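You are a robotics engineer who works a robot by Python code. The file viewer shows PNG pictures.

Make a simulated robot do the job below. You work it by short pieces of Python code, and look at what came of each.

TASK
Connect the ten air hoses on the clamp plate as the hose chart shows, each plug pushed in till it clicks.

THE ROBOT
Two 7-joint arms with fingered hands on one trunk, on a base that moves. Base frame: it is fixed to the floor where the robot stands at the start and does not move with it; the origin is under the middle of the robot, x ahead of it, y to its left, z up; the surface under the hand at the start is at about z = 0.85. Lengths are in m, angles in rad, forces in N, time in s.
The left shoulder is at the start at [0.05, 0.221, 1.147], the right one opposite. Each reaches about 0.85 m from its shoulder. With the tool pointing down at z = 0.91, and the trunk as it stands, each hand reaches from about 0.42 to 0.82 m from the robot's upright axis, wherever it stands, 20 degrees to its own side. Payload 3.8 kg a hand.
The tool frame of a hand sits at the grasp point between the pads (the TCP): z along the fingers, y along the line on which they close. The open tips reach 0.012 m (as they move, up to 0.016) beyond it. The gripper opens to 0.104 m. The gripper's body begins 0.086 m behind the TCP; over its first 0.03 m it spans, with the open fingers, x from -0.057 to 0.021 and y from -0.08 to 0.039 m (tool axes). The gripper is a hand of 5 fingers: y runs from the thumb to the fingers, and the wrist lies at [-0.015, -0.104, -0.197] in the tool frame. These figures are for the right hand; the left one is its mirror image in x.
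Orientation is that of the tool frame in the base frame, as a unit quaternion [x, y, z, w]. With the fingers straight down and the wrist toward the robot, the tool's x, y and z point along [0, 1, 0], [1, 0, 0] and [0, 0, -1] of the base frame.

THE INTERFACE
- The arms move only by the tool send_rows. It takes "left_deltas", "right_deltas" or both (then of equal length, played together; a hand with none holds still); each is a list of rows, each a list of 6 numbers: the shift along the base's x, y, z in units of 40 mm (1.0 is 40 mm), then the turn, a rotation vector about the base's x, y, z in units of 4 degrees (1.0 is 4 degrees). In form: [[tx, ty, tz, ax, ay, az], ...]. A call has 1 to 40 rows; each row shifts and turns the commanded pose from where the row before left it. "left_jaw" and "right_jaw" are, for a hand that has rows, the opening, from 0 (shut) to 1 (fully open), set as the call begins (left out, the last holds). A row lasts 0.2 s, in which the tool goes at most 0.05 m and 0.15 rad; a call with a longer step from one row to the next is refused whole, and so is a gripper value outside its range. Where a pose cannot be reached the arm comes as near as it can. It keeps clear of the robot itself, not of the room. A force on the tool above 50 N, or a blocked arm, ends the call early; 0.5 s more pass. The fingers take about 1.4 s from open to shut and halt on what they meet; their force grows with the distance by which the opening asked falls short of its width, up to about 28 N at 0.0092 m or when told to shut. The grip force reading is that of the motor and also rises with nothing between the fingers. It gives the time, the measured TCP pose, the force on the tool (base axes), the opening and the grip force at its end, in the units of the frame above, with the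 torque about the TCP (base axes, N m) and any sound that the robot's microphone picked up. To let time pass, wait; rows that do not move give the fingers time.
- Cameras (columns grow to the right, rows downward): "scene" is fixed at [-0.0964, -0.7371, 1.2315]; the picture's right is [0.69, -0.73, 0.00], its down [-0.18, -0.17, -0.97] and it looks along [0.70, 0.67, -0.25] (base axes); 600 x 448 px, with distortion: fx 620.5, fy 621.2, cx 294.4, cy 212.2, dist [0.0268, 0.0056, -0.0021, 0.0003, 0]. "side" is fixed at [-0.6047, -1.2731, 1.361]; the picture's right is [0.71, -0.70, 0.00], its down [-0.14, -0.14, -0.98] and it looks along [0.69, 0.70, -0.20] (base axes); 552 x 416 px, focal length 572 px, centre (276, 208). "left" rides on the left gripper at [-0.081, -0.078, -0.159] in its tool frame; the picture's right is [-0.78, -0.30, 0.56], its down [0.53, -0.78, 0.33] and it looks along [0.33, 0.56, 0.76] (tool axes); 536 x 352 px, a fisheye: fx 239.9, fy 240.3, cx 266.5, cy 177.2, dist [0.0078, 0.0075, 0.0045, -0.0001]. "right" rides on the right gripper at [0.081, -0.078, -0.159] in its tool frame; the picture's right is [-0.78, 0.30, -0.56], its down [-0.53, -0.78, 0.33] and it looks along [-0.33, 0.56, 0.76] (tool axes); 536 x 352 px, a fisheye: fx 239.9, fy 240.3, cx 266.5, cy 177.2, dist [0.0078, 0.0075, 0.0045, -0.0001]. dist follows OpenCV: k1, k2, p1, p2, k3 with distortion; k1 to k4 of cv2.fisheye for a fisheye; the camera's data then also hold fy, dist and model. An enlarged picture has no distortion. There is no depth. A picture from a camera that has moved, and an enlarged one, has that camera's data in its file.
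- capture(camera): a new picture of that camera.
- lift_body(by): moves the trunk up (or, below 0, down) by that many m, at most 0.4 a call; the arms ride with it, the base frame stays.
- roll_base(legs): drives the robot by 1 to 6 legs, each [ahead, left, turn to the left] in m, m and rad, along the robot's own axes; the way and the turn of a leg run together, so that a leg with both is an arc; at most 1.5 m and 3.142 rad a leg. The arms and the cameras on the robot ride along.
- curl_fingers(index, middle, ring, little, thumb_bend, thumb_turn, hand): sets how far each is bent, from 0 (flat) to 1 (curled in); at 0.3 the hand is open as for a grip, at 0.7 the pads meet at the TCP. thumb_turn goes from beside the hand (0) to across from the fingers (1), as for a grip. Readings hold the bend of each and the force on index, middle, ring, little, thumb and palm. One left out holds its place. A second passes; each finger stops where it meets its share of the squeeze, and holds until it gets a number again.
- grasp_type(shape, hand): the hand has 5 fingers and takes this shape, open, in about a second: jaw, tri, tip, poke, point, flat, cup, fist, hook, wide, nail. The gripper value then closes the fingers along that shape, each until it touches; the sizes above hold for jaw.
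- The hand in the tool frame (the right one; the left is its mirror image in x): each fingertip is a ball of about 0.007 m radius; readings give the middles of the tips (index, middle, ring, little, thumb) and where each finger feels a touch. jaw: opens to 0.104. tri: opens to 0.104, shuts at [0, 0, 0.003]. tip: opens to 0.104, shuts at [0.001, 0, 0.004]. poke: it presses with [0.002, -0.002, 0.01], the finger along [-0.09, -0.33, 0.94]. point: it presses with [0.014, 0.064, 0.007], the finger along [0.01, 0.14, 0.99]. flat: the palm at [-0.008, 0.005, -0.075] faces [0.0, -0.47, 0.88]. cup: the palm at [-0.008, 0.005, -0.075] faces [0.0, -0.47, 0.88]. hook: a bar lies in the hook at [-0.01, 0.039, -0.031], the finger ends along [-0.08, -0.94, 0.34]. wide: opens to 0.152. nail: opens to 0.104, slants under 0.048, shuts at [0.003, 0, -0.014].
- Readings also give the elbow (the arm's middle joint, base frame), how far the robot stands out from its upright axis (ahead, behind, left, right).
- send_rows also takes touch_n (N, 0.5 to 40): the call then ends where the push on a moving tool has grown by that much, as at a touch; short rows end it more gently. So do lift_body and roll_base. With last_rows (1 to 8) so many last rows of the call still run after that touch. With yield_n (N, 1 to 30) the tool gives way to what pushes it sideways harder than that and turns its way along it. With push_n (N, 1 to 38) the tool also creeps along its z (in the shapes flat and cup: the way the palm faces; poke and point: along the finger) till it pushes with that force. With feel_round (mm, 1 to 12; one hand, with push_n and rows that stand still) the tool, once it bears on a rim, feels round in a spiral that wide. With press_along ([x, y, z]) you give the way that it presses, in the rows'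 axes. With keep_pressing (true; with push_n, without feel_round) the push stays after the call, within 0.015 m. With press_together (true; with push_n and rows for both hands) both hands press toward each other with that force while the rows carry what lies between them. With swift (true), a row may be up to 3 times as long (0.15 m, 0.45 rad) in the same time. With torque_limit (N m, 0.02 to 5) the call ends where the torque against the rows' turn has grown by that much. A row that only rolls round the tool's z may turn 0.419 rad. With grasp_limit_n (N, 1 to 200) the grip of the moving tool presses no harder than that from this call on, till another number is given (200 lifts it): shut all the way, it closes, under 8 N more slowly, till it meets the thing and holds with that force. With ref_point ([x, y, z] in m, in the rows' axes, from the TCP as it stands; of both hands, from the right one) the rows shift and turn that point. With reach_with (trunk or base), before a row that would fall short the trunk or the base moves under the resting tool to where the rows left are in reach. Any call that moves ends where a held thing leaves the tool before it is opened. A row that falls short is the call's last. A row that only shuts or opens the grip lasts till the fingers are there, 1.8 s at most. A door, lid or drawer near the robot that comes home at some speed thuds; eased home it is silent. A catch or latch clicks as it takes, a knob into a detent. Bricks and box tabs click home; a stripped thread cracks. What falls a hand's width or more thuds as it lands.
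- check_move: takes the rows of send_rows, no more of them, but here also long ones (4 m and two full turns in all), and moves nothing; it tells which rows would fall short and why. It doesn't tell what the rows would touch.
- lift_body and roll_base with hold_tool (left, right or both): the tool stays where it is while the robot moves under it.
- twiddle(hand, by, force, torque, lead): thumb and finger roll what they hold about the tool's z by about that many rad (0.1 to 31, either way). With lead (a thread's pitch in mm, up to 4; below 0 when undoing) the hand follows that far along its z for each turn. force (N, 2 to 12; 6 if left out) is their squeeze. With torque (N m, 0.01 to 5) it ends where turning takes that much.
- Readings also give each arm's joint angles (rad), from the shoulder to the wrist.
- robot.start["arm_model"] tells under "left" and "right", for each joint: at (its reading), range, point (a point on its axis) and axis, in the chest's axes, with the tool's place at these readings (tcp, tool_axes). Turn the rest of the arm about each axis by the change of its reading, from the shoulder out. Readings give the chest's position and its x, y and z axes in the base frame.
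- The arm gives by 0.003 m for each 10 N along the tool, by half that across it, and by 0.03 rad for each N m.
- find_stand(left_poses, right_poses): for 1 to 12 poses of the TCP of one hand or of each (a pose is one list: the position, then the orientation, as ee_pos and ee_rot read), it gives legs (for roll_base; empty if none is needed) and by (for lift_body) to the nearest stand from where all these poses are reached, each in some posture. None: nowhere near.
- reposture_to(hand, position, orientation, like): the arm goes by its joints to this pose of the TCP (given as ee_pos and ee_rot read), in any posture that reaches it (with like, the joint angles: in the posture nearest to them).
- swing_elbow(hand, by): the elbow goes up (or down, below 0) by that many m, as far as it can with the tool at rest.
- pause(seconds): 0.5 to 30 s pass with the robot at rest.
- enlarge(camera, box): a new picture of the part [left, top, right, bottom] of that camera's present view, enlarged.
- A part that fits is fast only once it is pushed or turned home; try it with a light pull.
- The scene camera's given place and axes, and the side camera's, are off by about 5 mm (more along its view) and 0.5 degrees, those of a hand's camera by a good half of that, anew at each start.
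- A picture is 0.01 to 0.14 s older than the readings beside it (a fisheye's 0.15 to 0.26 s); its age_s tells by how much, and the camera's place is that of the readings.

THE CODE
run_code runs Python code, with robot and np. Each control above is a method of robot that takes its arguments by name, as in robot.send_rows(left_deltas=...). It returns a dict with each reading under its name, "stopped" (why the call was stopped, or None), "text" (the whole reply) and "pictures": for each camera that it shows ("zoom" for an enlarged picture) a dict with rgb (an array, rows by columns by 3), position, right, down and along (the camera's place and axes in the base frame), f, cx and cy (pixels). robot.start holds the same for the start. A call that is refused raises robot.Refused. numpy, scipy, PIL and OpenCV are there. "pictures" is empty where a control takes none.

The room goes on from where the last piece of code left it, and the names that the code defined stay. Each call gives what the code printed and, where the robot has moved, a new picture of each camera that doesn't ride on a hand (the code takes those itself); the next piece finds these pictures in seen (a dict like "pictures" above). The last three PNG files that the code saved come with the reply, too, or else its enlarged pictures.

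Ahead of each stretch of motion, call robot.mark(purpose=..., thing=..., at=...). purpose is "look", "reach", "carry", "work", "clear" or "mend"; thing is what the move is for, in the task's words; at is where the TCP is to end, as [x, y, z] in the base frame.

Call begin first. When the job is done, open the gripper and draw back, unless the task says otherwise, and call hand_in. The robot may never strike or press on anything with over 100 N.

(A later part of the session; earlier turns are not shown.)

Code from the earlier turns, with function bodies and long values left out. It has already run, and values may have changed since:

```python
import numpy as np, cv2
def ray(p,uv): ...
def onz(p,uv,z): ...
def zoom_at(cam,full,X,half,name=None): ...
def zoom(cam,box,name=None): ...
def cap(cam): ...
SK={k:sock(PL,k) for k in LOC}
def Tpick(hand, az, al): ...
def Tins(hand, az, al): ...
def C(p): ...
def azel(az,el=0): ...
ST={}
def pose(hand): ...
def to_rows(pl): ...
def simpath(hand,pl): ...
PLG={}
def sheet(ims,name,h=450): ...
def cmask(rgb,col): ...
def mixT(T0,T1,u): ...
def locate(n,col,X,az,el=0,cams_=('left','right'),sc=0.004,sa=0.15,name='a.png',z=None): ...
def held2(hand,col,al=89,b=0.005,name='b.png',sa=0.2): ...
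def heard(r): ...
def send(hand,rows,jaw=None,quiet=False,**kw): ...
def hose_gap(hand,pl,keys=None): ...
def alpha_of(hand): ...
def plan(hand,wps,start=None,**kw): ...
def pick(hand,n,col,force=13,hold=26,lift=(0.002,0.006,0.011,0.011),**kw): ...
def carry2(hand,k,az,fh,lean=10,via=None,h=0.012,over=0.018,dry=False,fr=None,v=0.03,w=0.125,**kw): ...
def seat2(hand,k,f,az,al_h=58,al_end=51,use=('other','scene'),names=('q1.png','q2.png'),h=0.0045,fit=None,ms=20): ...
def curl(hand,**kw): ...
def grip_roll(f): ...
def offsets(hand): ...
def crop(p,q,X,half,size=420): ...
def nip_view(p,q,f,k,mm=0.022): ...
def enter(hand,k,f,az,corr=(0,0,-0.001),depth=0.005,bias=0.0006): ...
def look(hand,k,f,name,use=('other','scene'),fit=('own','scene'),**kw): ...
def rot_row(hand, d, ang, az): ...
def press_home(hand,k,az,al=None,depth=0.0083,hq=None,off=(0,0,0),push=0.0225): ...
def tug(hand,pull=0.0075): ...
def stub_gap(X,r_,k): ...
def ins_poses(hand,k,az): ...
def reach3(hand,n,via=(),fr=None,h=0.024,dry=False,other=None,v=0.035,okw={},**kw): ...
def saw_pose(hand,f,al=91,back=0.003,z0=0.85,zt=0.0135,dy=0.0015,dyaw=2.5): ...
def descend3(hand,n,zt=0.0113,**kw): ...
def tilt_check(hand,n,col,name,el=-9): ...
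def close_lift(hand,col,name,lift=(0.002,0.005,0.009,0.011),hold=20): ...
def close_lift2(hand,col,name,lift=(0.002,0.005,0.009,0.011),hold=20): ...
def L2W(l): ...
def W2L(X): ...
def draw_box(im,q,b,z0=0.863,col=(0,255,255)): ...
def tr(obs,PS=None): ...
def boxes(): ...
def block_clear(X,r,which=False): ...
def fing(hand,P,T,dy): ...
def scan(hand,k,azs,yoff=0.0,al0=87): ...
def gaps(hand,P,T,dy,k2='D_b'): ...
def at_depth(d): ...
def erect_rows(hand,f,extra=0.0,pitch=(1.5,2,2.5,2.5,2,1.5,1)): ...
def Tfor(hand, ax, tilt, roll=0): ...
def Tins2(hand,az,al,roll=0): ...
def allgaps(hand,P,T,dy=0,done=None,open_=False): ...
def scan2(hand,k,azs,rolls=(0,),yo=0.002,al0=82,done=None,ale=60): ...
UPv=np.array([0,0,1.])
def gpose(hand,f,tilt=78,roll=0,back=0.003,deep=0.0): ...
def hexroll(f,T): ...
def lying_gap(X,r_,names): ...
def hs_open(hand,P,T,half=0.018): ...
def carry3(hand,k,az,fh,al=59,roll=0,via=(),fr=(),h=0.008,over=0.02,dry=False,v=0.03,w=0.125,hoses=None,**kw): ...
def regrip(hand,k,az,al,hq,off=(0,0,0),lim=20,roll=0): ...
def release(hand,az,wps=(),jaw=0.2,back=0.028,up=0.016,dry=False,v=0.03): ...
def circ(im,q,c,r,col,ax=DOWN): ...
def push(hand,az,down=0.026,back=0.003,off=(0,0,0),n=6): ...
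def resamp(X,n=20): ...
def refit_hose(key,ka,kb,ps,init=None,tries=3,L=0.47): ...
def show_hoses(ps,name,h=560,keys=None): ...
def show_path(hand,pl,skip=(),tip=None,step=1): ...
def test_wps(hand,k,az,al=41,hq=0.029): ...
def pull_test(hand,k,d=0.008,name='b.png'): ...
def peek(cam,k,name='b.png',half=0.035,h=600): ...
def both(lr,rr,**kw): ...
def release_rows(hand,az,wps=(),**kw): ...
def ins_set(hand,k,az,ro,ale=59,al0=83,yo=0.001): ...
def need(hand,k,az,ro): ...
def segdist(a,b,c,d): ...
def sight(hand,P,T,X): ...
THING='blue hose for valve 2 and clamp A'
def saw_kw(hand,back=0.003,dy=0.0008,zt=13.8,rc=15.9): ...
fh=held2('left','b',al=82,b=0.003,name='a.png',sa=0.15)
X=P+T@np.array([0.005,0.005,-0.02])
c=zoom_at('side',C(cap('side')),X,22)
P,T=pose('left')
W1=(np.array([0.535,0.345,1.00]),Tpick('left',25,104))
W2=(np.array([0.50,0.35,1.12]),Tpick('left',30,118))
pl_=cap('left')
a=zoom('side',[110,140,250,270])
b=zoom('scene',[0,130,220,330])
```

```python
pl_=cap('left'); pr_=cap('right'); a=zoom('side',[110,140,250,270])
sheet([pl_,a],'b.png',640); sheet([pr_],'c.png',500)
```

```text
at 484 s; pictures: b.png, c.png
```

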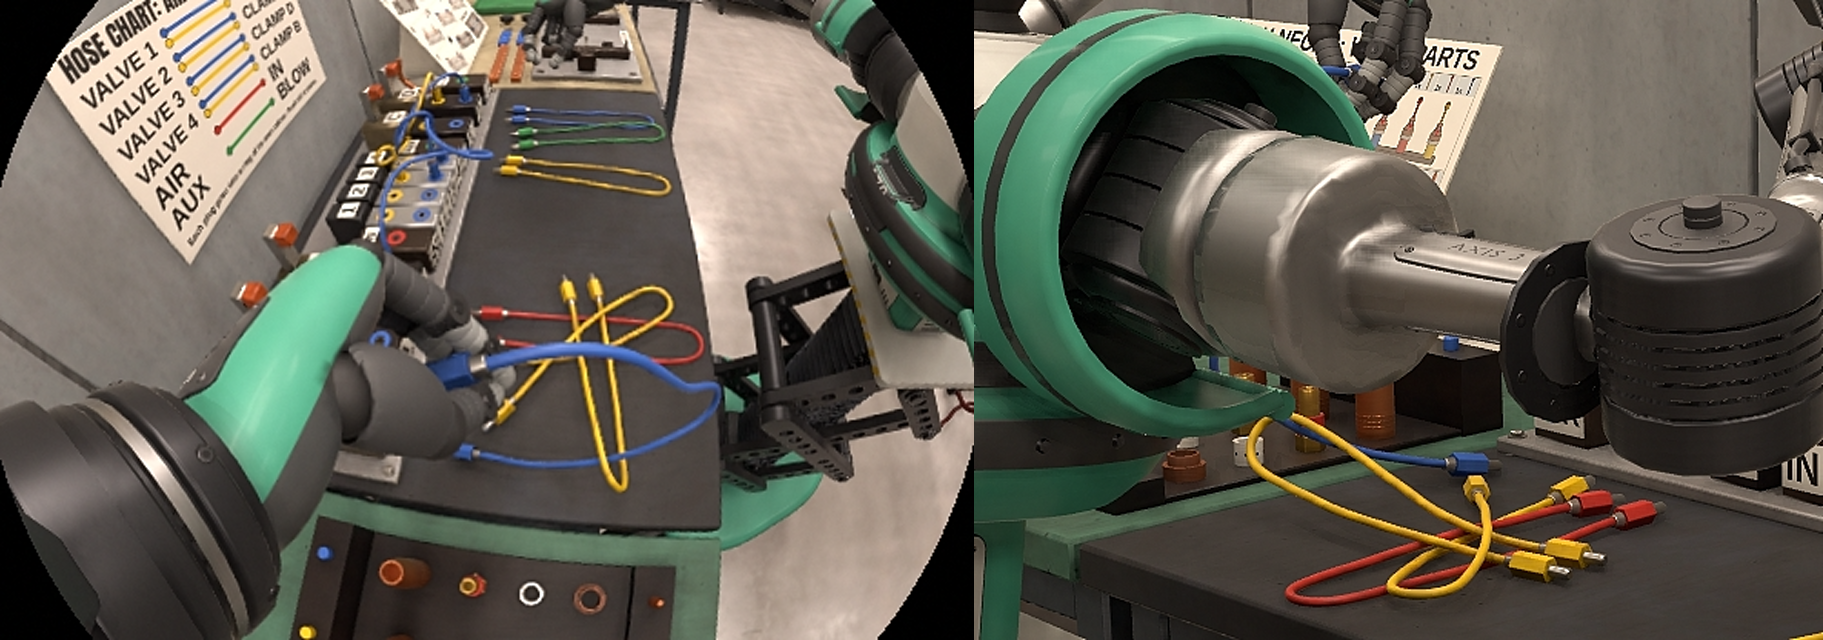

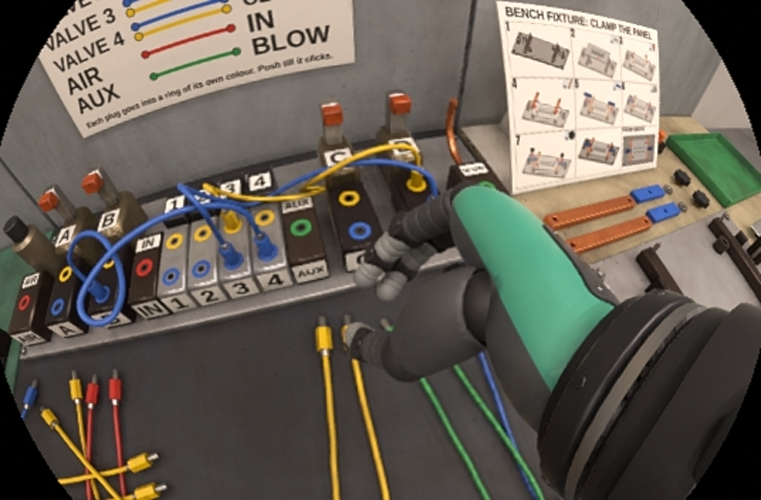

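```python
for Pz,al,az in(([0.49,0.35,1.24],115,40),([0.49,0.35,1.32],110,45),([0.49,0.35,1.32],118,55),([0.49,0.36,1.36],105,50)):
    pl=plan('left',[(np.array(Pz),Tpick('left',az,al))]); o=simpath('left',pl); print(Pz,al,az,round(max(x[1] for x in o),4),np.round(o[-1][0],2),np.round(o[-1][-1][3],2), robot.check_move(left_deltas=to_rows(pl))['text'][:60].split('\n')[0])
```

```text
[0.49, 0.35, 1.24] 115 40 0.0001 [ 1.77  0.91 -0.75  1.2   1.99 -1.95 -0.11] [0.26 0.5  1.18] every row is in reach
[0.49, 0.35, 1.32] 110 45 0.0001 [ 2.08  0.8  -0.88  1.    1.91 -2.01 -0.09] [0.27 0.48 1.24] every row is in reach
[0.49, 0.35, 1.32] 118 55 0.0002 [ 1.99  0.84 -0.77  1.07  1.89 -1.97  0.14] [0.26 0.49 1.23] every row is in reach
[0.49, 0.36, 1.36] 105 50 0.0001 [ 2.27  0.75 -1.04  0.88  1.86 -2.01 -0.12] [0.26 0.46 1.28] every row is in reach
at 484 s; pictures: scene, side
```

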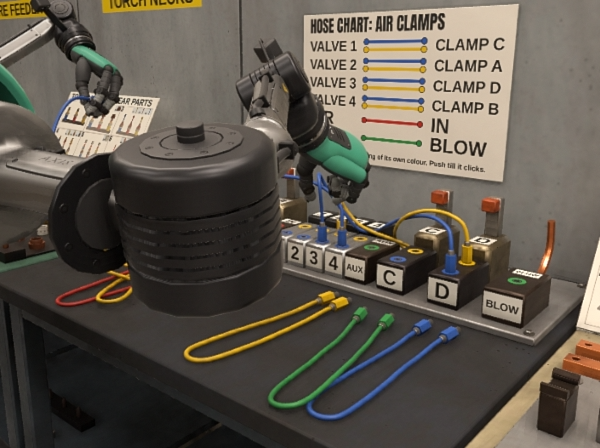

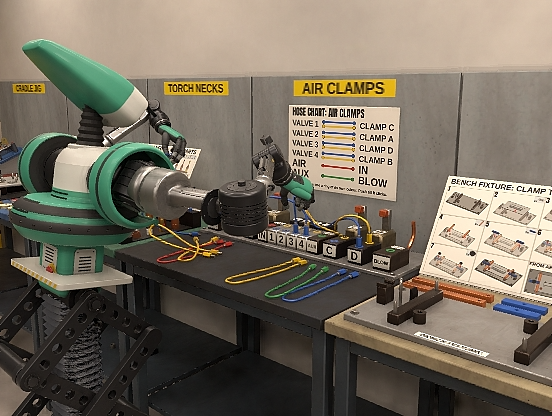

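```python
W3=(np.array([0.475,0.355,1.25]),Tpick('left',38,116))
robot.mark(purpose='carry',thing=THING,at=list(map(float,W3[0])))
r=send('left',to_rows(plan('left',[W3],v=0.02,w=0.08)))
_=cap('side'); pl_=cap('left'); a=zoom('side',[110,140,250,270])
sheet([pl_,a],'b.png',640)
```

```text
t=486.1 ee_pos=[0.474, 0.3553, 1.2495] wrist_force=[0.7, 0.4, 0.2] finger forces=[2.8, 0.0, 0.0, 0.0, 3.5, 0.0] tips [[-9.2, 6.1, 4.1], [8.2, 6.3, 0.1], [-1.4, -0.3, 0.9]]
at 486 s; pictures: scene, side, b.png
```

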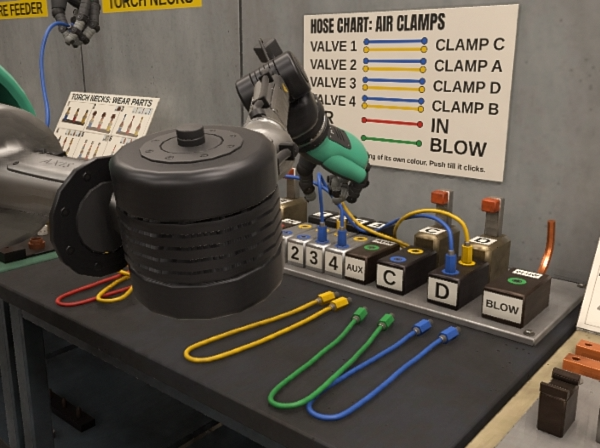

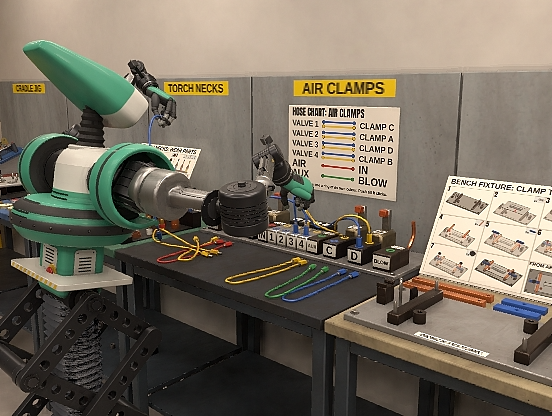

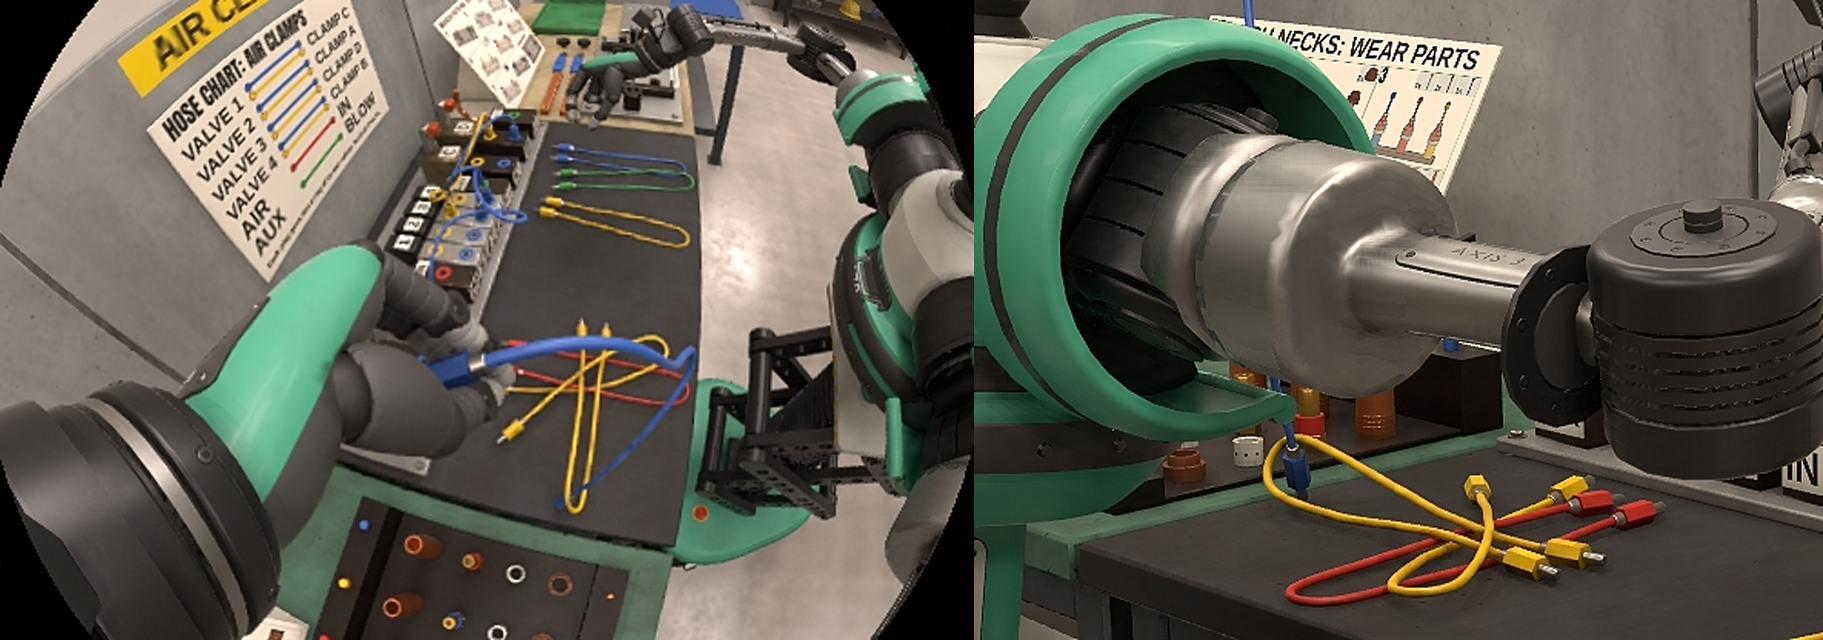

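```python
W4=(np.array([0.445,0.352,1.265]),Tpick('left',39,115)); W5=(np.array([0.44,0.35,1.315]),Tpick('left',42,111))
robot.mark(purpose='carry',thing=THING,at=list(map(float,W5[0])))
r=send('left',to_rows(plan('left',[W4,W5],v=0.014,w=0.08)))
_=cap('side'); pl_=cap('left'); a=zoom('side',[110,140,250,270])
sheet([pl_,a],'b.png',640)
```

```text
t=488.4 ee_pos=[0.4411, 0.3484, 1.3155] wrist_force=[-1.0, 0.0, -0.2] finger forces=[3.2, 0.0, 0.1, 0.0, 3.2, 0.1] tips [[-7.4, 6.1, 2.9], [8.2, 6.3, 0.1], [-0.6, 0.4, 1.2]]
at 489 s; pictures: scene, side, b.png
```

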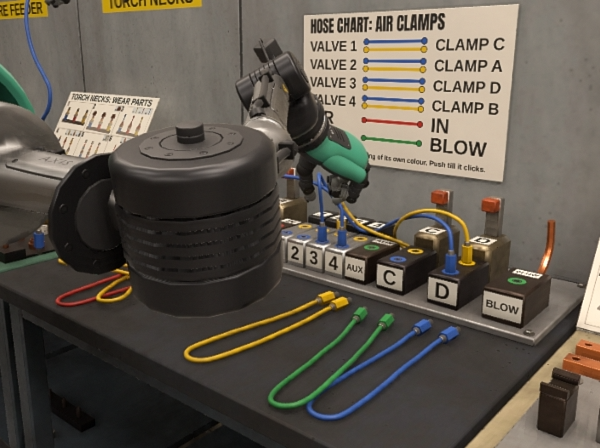

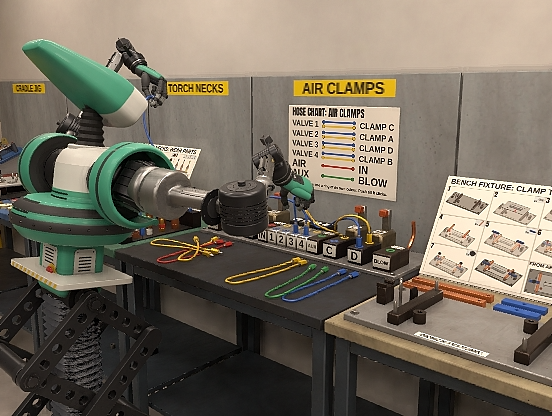

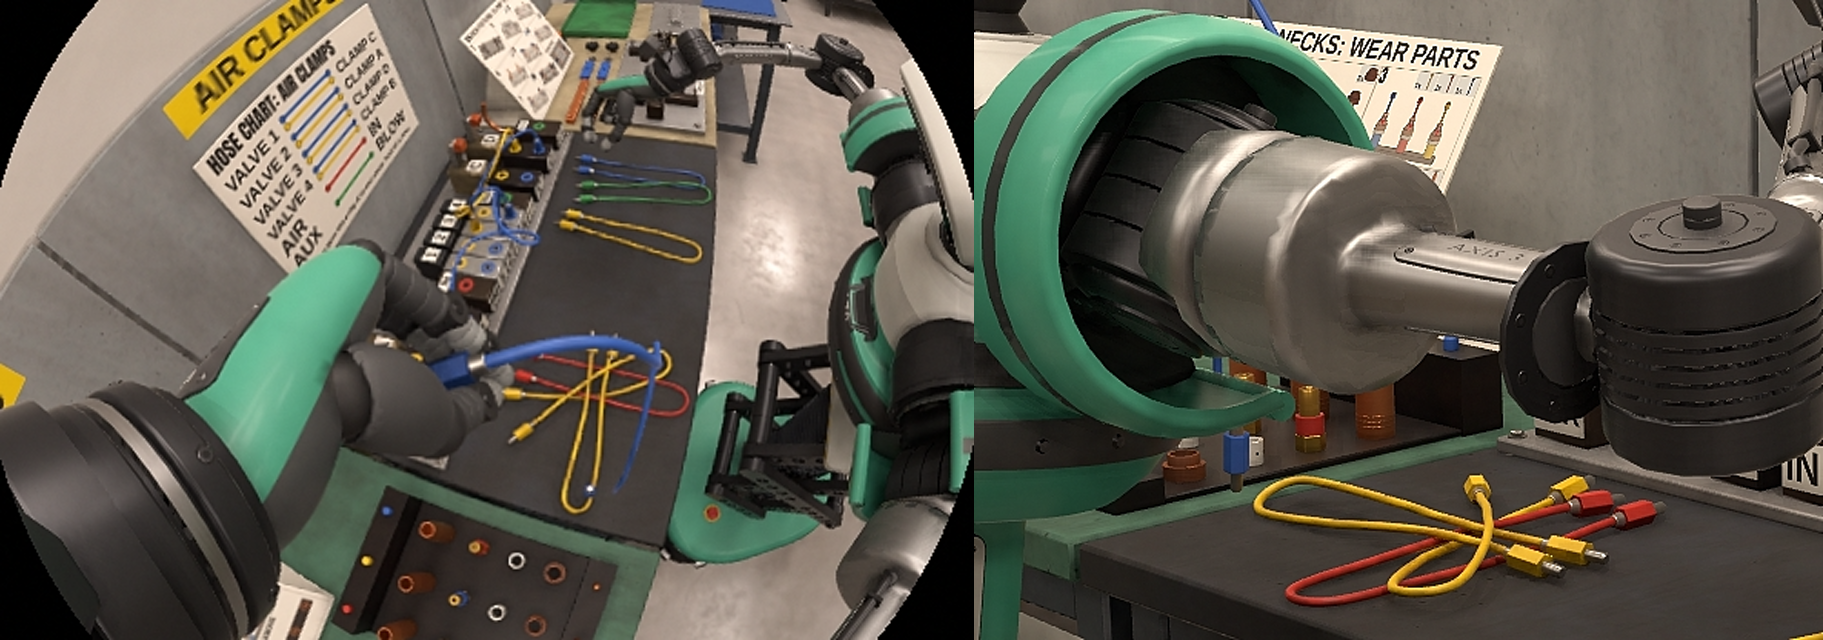

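```python
pl_=C(cap('left')); sc=352/640; X0=onz(C(zoom('side',[110,140,250,270])),((1237-974)*0.6297,490*0.6297),0.88)
a=zoom('side',[110,140,250,270]); s=a['rgb'].shape[0]/640
R=[ray(C(a),((1237-974)*s,452*s)),ray(pl_,(622*sc,482*sc))]
A=sum(np.eye(3)-np.outer(d,d) for o,d in R); b=sum((np.eye(3)-np.outer(d,d))@o for o,d in R); X=np.linalg.solve(A,b); print(X,[np.linalg.norm(np.cross(X-o,d)) for o,d in R])
f=locate('b1R','b',X,0,el=-88,cams_=('left','side'),sc=0.006,sa=0.2,name='a.png')
P,T=pose('left'); nose=f['tip']; print(nose)
Wt=P+np.array([0.588,0.312,0.852])-nose
for w in((Wt+[-0.02,0,0.05],T),(Wt,T)):
    pl=plan('left',[w]); o=simpath('left',pl); print(np.round(w[0],3),round(max(x[1] for x in o),4),np.round(o[-1][0],2))
```

```text
[0.37001443 0.30029119 0.90681925] [np.float64(0.0006688288991952696), np.float64(0.0006688288991952786)]
b1R [0.3712 0.3055 0.904 ] az 69.6 el -80.5 roll 2 cost -36.3 
[(36.3, [0.0, 0.0, 0.0]), (36.3, [-0.1, 0.0, 0.0]), (35.9, [-0.1, -0.0, 0.0]), (31.9, [4.5, 7.1, -2.5])]
[0.37278347 0.30969658 0.87733773]
[0.636 0.351 1.34 ] 0.0664 [ 2.27  0.51 -1.25  0.41  1.98 -1.88 -0.44]
[0.656 0.351 1.29 ] 0.0598 [ 2.15  0.46 -0.93  0.33  1.62 -1.91 -0.53]
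at 492 s; pictures: a.png
```

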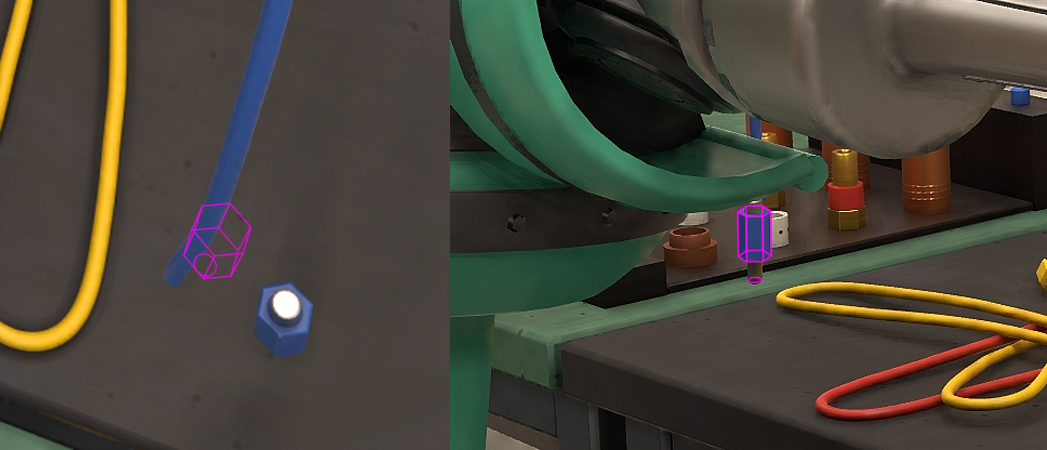

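```python
for az,al in((55,100),(65,100),(70,105),(60,92)):
    off=-0.083*azel(az-17); Pt=np.array([0.585,0.312,0.852])-off+[0,0,0.44]
    pl=plan('left',[((P+Pt)/2+[0,0,0.045],mixT(T,Tpick('left',az,al),0.8)),(Pt,Tpick('left',az,al))]); o=simpath('left',pl); print(az,al,np.round(Pt,3),round(max(x[1] for x in o),4),np.round(o[-1][0],2))
pts=[]
for i in range(4):
    a=zoom('side',[150,200,200,260]); m=cmask(a['rgb'],'b')>0; ys,xs=np.nonzero(m[a['rgb'].shape[0]//2:]); print(xs.mean() if len(xs) else None,ys.max() if len(ys) else None)
```

```text
55 100 [0.65  0.363 1.292] 0.0204 [ 2.26  0.34 -1.    0.12  1.45 -1.77 -0.59]
65 100 [0.641 0.374 1.292] 0.0018 [ 2.27  0.38 -1.15  0.19  1.54 -1.71 -0.43]
70 105 [0.635 0.378 1.292] 0.0002 [ 2.24  0.46 -1.13  0.3   1.57 -1.72 -0.28]
60 92 [0.646 0.369 1.292] 0.0001 [ 2.27  0.36 -1.16  0.22  1.5  -1.69 -0.54]
113.22412947523296 66
105.66795180722892 62
94.74755381604696 58
83.17888563049853 58
at 495 s; pictures: 1479_zoom.png, 1480_zoom.png, 1481_zoom.png
```

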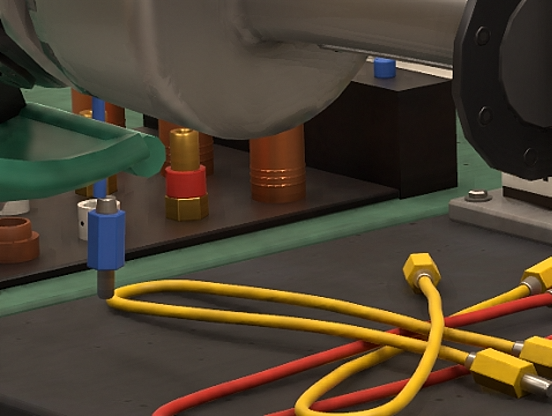

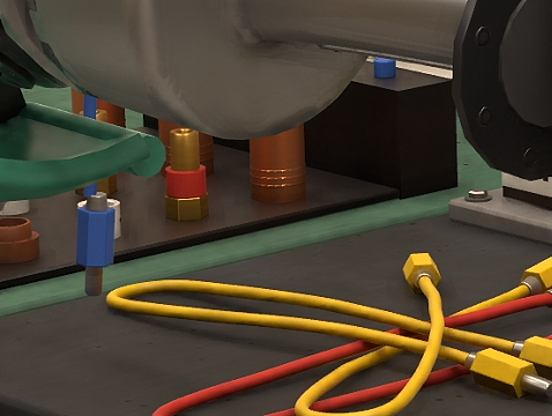

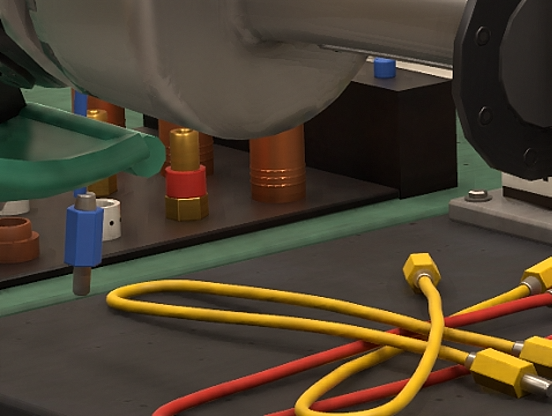

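```python
P,T=pose('left'); Tt=Tpick('left',62,98); Pt=np.array([0.568,0.312,0.85])+0.08*azel(45)+[0,0,0.432]
wps=[(np.array([0.52,0.356,1.34]),mixT(T,Tt,0.6)),(Pt+[-0.012,0,0.04],Tt),(Pt,Tt,0.012)]
pl=plan('left',wps,v=0.018,w=0.07); o=simpath('left',pl); print(len(o),round(max(x[1] for x in o),4)); 
robot.mark(purpose='carry',thing=THING,at=[0.52,0.345,0.875])
r=send('left',to_rows(pl))
_=cap('side'); pl_=cap('left'); a=zoom('side',[140,190,250,270])
sheet([pl_,a],'b.png',600)
```

```text
16 0.0001
t=498.6 ee_pos=[0.6245, 0.3701, 1.2799] wrist_force=[-0.4, 1.2, -0.5] finger forces=[3.0, 0.0, 0.0, 0.0, 1.9, 0.0] tips [[-10.1, 5.2, 4.1], [10.5, 4.8, 0.9], [0.1, 1.9, -0.3]]
at 499 s; pictures: scene, side, b.png
```

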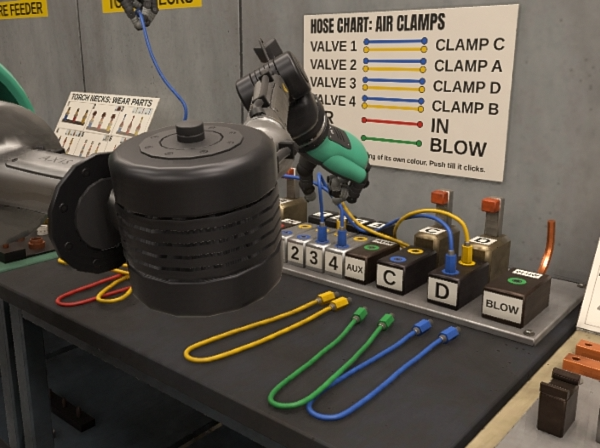

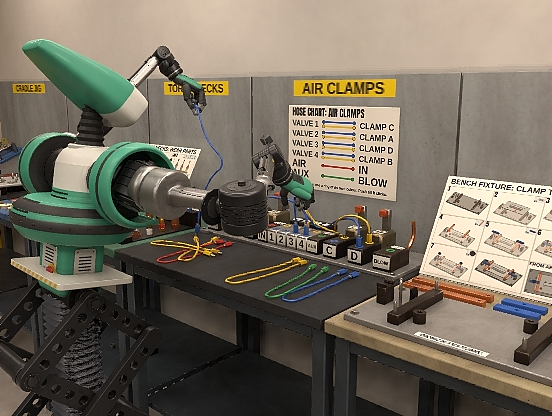

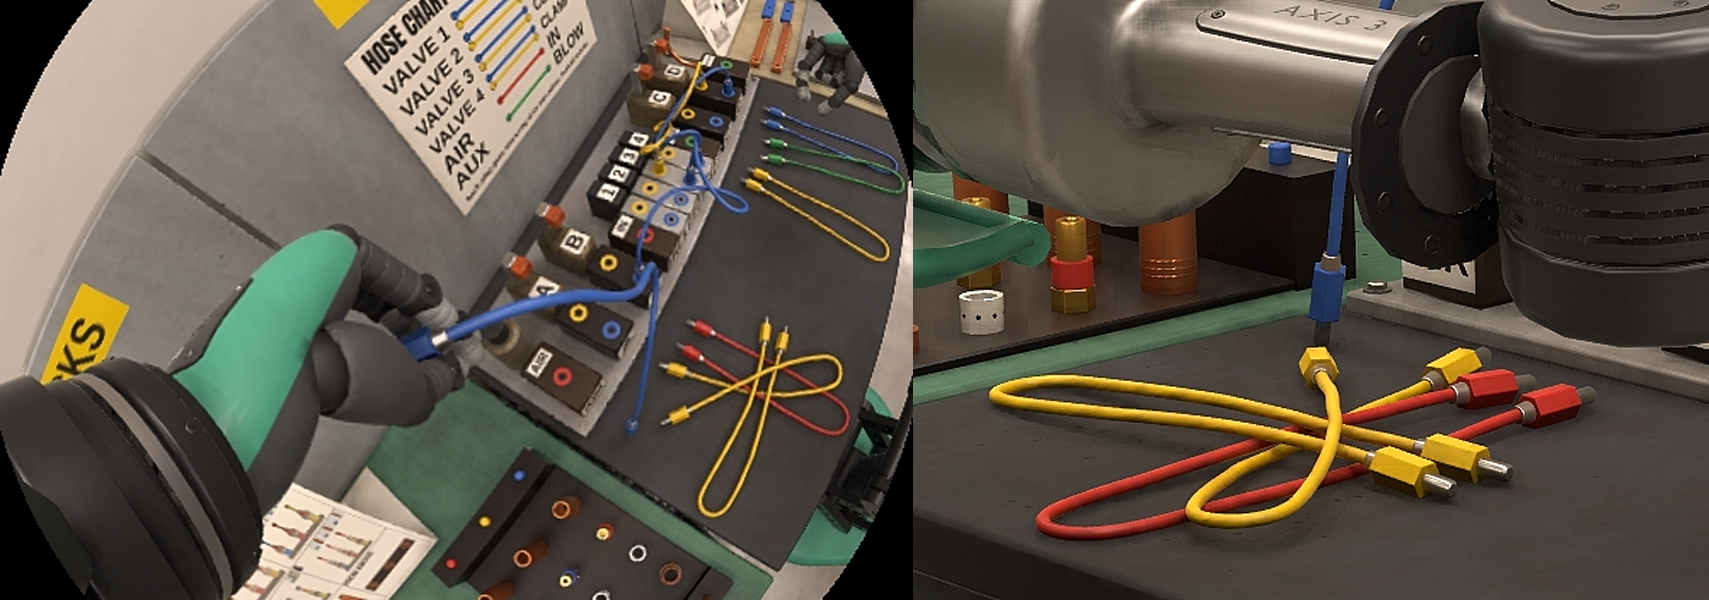

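```python
wps=[(np.array([0.575,0.365,1.235]),Tpick('left',42,102)),(np.array([0.525,0.355,1.14]),Tpick('left',18,106)),(np.array([0.515,0.35,1.05]),Tpick('left',8,102))]
pl=plan('left',wps,v=0.022,w=0.09); o=simpath('left',pl); print(len(o),round(max(x[1] for x in o),4)); 
r=send('left',to_rows(pl))
_=cap('side'); pl_=cap('left'); a=zoom('side',[120,190,230,270])
sheet([pl_,a],'b.png',600)
```

```text
15 0.0001
t=502.4 ee_pos=[0.5139, 0.3489, 1.0505] wrist_force=[-0.1, 1.9, 0.9] finger forces=[2.7, 0.2, 0.0, 0.0, 1.7, 0.0] tips [[-10.1, 5.2, 4.1], [10.5, 4.8, 0.9], [0.1, 1.9, -0.3]]
at 503 s; pictures: scene, side, b.png
```

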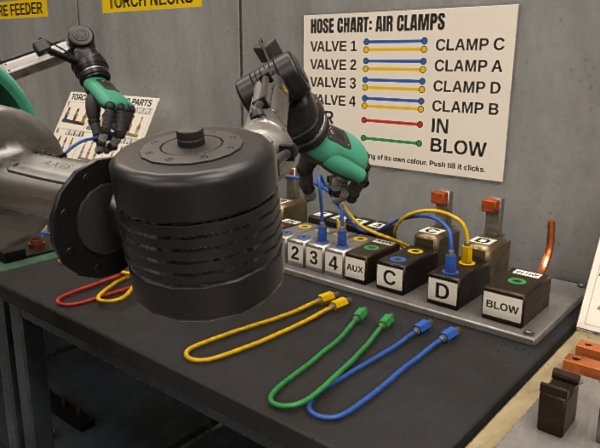

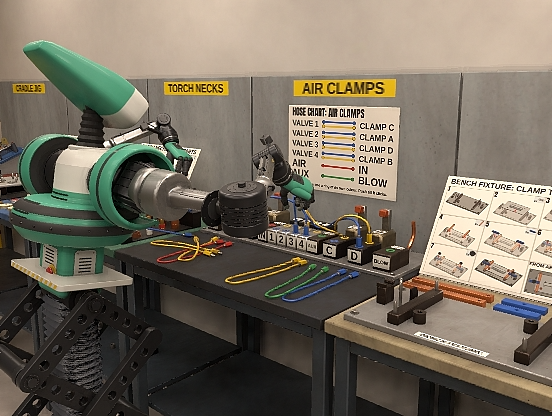

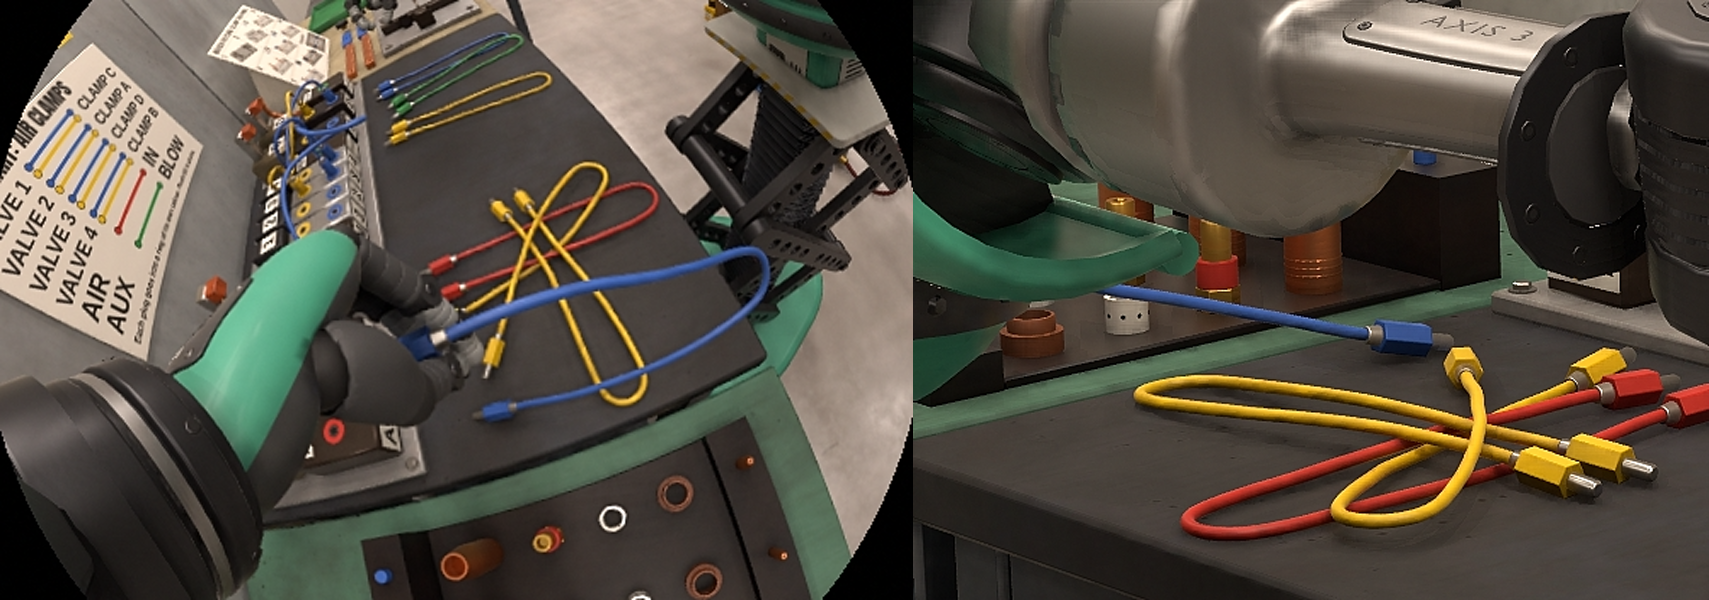

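```python
Pd=np.array([0.492,0.349,0.867]); Td=Tpick('left',6,93)
robot.mark(purpose='carry',thing=THING,at=list(map(float,Pd)))
r=send('left',to_rows(plan('left',[(np.array([0.497,0.349,0.94]),Td),(Pd,Td,0.012)],v=0.025,w=0.09)))
robot.mark(purpose='clear',thing=THING,at=[0.5,0.345,0.93])
r=send('left',[[0]*6]*3+[[0,0,0.01/0.04,0,0,0]]+[[0,0,0.02/0.04,0,0,0]]*2,jaw=0.26,grasp_limit_n=200); print(heard(r))
_=cap('side'); pl_=cap('left'); a=zoom('side',[120,200,230,280])
sheet([pl_,a],'b.png',600)
```

```text
t=505.4 ee_pos=[0.4909, 0.3481, 0.8686] wrist_force=[0.1, 0.6, 1.3] finger forces=[3.0, 0.0, 0.0, 0.0, 1.6, 0.1] tips [[-10.1, 5.2, 4.1], [10.5, 4.8, 0.9], [0.1, 1.9, -0.3]] 
t=507.9 ee_pos=[0.4901, 0.348, 0.9181] wrist_force=[-0.1, -1.1, 0.2] finger forces=[0.0, 0.0, 0.0, 0.0, 0.1, 0.0] tips [[-8.1, 20.2, 4.1], [9.6, 21.3, 4.5], [0.3, -20.8, 2.9]] 
[]
at 508 s; pictures: scene, side, b.png
```

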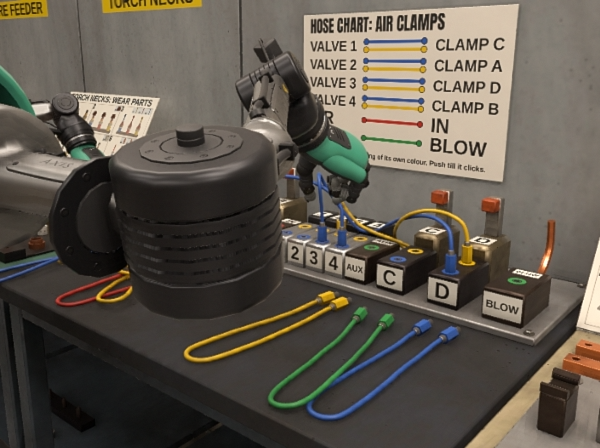

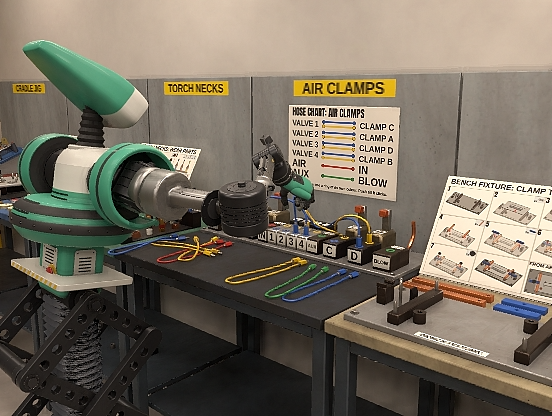

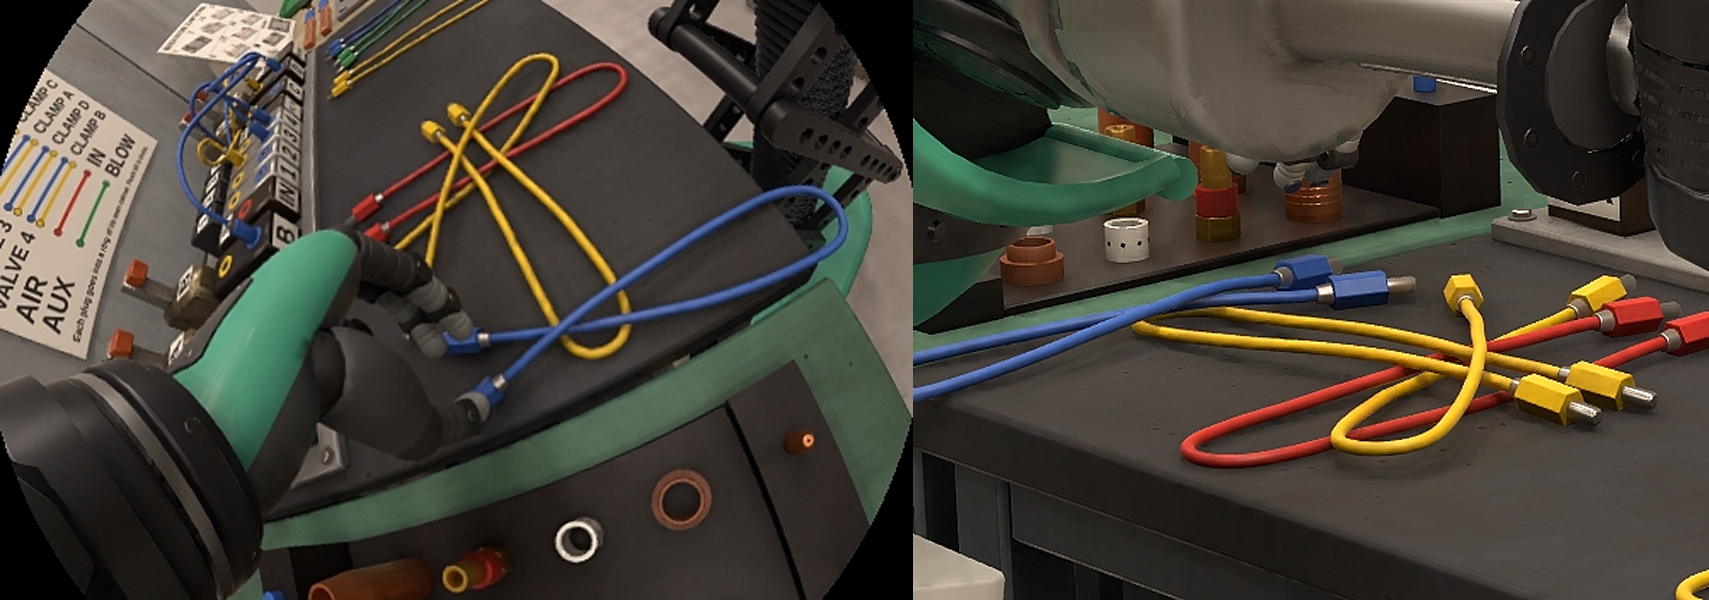

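```python
_=locate('y1a','y',[0.487,0.097,0.857],-68,cams_=('left','side'),z=0.0006,name='a.png'); _=locate('y1b','y',[0.452,0.087,0.857],-73,cams_=('left','side'),z=0.0006,name='c.png')
THING='yellow hose for clamp B and valve 4'; K='B_y'; DEST=SK[K]
Pg,Tg=saw_pose('right',PLG['y1a'],al=93,zt=0.014)
pl=reach3('right','y1a',via=[[0.49,-0.03,0.97]],fr=[0.8],dry=True,al=93,zt=0.014)
TL=Tins('left',-64,38); lw=[(np.array([0.52,0.335,0.97]),mixT(pose('left')[1],TL,0.3)),(np.array([0.585,0.30,0.995]),TL)]
show_path('left',plan('left',lw),step=3)
```

```text
y1a [0.4861 0.0878 0.858 ] az -71.7 el -5.0 roll 2 cost -47.3 
[(47.3, [0.0, 0.0, 0.0]), (47.3, [-0.0, -0.1, -0.0]), (46.7, [-0.0, -0.0, 0.0]), (46.6, [-0.0, -0.1, -0.1])]
y1b [0.4565 0.0856 0.8576] az -80.2 el -4.9 roll 1 cost -17.2 
[(17.2, [0.0, 0.0, 0.0]), (16.9, [0.0, 0.0, 0.0]), (16.5, [-0.0, 0.0, 0.0]), (-37.2, [0.1, -0.1, -0.1])]
14 turn [-34.   4.  44.] [ 1.22  0.52 -1.28  2.02  0.64 -1.45  1.13] err 0.0002
blocks [178, 170, 159, 148, 136, 125, 114, 101, 87, 72, 58, 43, 32, 28]
hoses [157, 146, 129, 108, 87, 73, 67, 67, 67, 72, 80, 90, 97, 99]
[0.492 0.347 0.921] [ 60  61 228 228] {'4Bb': 229, '3Db': 380, '3Dy': 417, 'nozzle': 88}
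[0.509 0.34  0.951] [ 90  89 221 221] {'4Bb': 222, '3Db': 370, '3Dy': 409, 'nozzle': 85}
[0.527 0.331 0.973] [111 111 214 211] {'4Bb': 211, '3Db': 357, '3Dy': 397, 'nozzle': 87}
[0.544 0.322 0.979] [100 109 201 199] {'4Bb': 200, '3Db': 350, '3Dy': 387, 'nozzle': 85}
[0.562 0.312 0.986] [ 92 106 192 189] {'4Bb': 190, '3Db': 343, '3Dy': 378, 'nozzle': 84}
[0.579 0.303 0.993] [ 86 104 181 179] {'4Bb': 179, '3Db': 335, '3Dy': 368, 'nozzle': 88}
err 0.0 [ 1.32  1.33 -1.15  2.05  1.03 -0.87  1.54]
at 508 s; pictures: a.png, c.png
```

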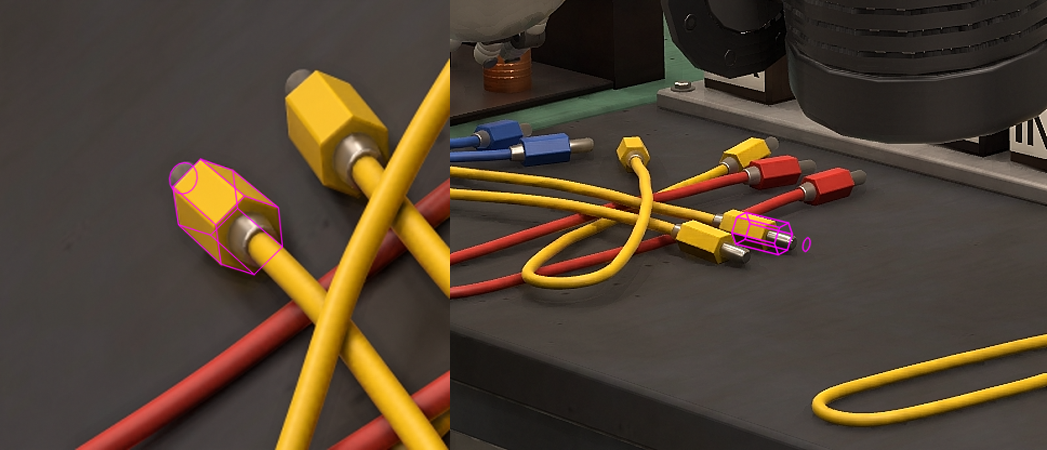

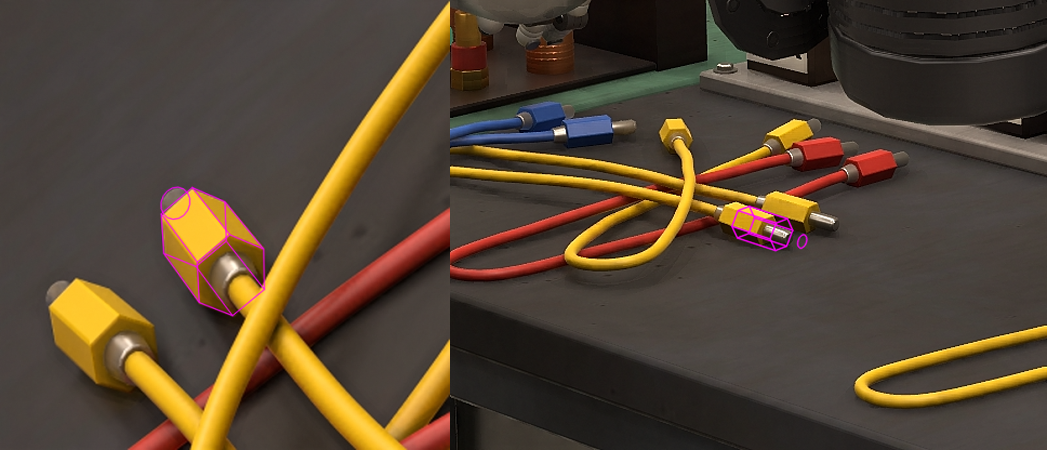

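```python
PLG['y1a']['c']=np.array([0.485,0.093,0.8575])
robot.mark(purpose='reach',thing=THING,at=list(map(float,Pg)))
r=curl('right',ring=0.729,thumb_turn=1.0)
r=reach3('right','y1a',via=[[0.49,-0.03,0.97]],fr=[0.8],al=93,zt=0.014,other=lw,okw=dict(grasp_limit_n=200,left_jaw=0.2))
print(ST['right_fingertips'],ST['right_bend'])
_=cap('side'); S1=cap('scene'); f=locate('y1a','y',PLG['y1a']['c'],-71,cams_=('right','scene'),sc=0.003,sa=0.1,name='a.png',z=0.0006); print(saw_kw('right'))
```

```text
t=509.2 [0.62, 0.62, 0.84, 0.96, 0.61, 1.0] [[8.8, 17.3, 4.6], [-8.5, 18.3, 4.0], [-24.5, -8.1, -32.7], [0.6, -18.0, 2.7]] [0.1, 0.1, 0.1, 0.1, 0.0, 0.1]
t=513.4 ee_pos=[0.5867, 0.3008, 0.9949] wrist_force=[0.1, 0.3, 0.2] finger forces=[0.1, 0.1, 0.1, 0.0, 0.0, 0.0] tips [[-8.9, 17.6, 4.2], [8.0, 18.2, 3.1], [-0.3, -17.5, 3.1]] 
t=513.4 ee_pos=[0.4844, 0.0942, 0.8873] wrist_force=[0.4, -0.1, 0.9] finger forces=[0.0, 0.1, 0.0, 0.0, 0.0, 0.0] tips [[8.8, 17.3, 4.6], [-8.5, 18.3, 4.0], [0.6, -18.0, 2.7]] 
[[0.0088, 0.0173, 0.0046], [-0.0085, 0.0183, 0.004], [-0.0265, 0.0017, -0.0034], [-0.0363, -0.008, -0.0627], [0.0006, -0.018, 0.0027]] [0.62, 0.62, 0.72, 0.96, 0.61, 1.0]
y1a [0.4815 0.0957 0.8583] az -72.6 el -5.1 roll 0 cost -47.1 
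[(47.1, [0.0, 0.0, 0.0]), (46.7, [-0.0, 0.0, -0.0]), (46.5, [0.0, -0.0, 0.0]), (45.6, [0.0, 0.0, 0.0])]
{'al': 92.81186493920262, 'zt': 0.013800000000000002, 'back': 0.003, 'dy': 0.0008, 'dyaw': 3.026946842200575}
at 513 s; pictures: scene, side, a.png
```

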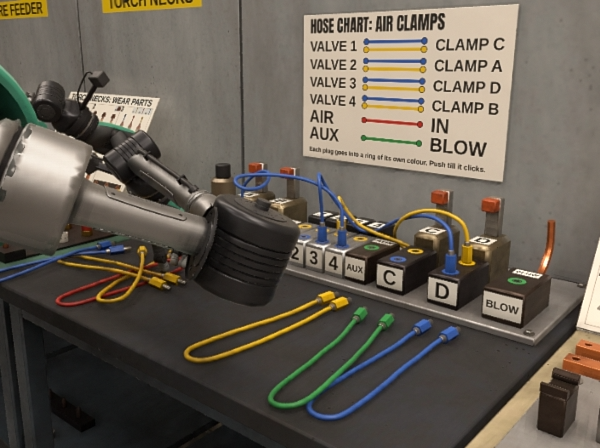

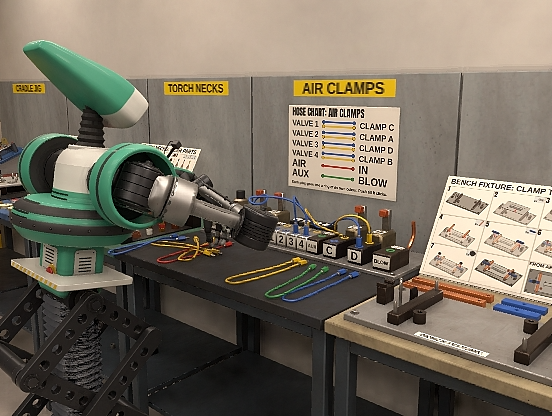

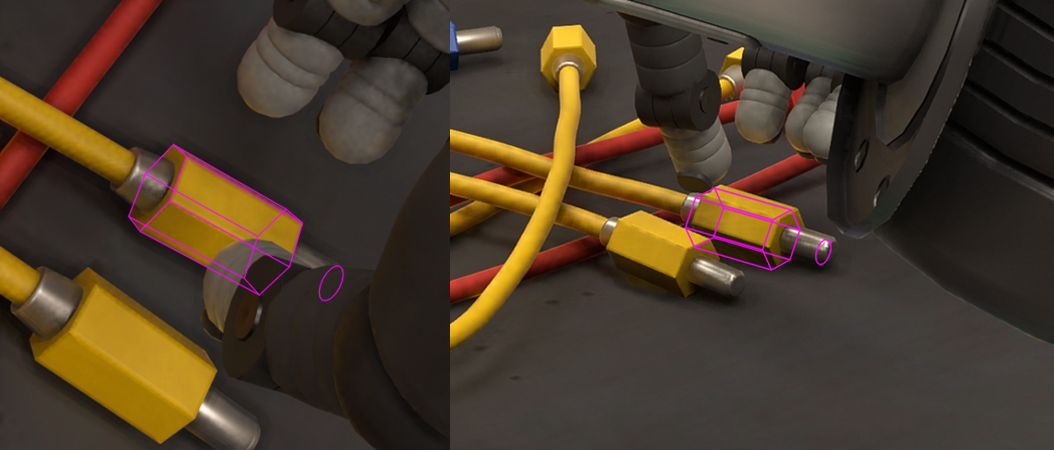

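```python
g=locate('y1b','y',[0.452,0.089,0.8577],-76,cams_=('right','scene'),sc=0.003,sa=0.1,name='c.png',z=0.0006)
f=PLG['y1a']; n_=np.cross(f['ax'],UPv); n_/=np.linalg.norm(n_); q0=f['c']-0.003*f['ax']; t_=((q0-g['c'])@f['ax'])/(g['ax']@f['ax']); print('spacing',(g['c']+t_*g['ax']-q0)@n_,t_)
r=curl('right',thumb_bend=0.642)
```

```text
y1b [0.4513 0.095  0.8608] az -80.8 el -5.7 roll 0 cost -30.3 
[(30.3, [0.0, 0.0, 0.0]), (28.2, [0.8, -0.4, -1.8]), (27.6, [0.3, 0.1, -0.1]), (24.7, [0.4, -0.1, -0.5])]
spacing 0.02976434491374145 0.005650624728211456
t=514.2 [0.62, 0.62, 0.72, 0.96, 0.63, 1.0] [[8.8, 17.3, 4.6], [-8.5, 18.3, 4.0], [-26.5, 1.7, -3.4], [-0.7, -16.3, 2.5]] [0.0, 0.0, 0.0, 0.0, 0.0, 0.1]
at 514 s; pictures: scene, side, c.png
```

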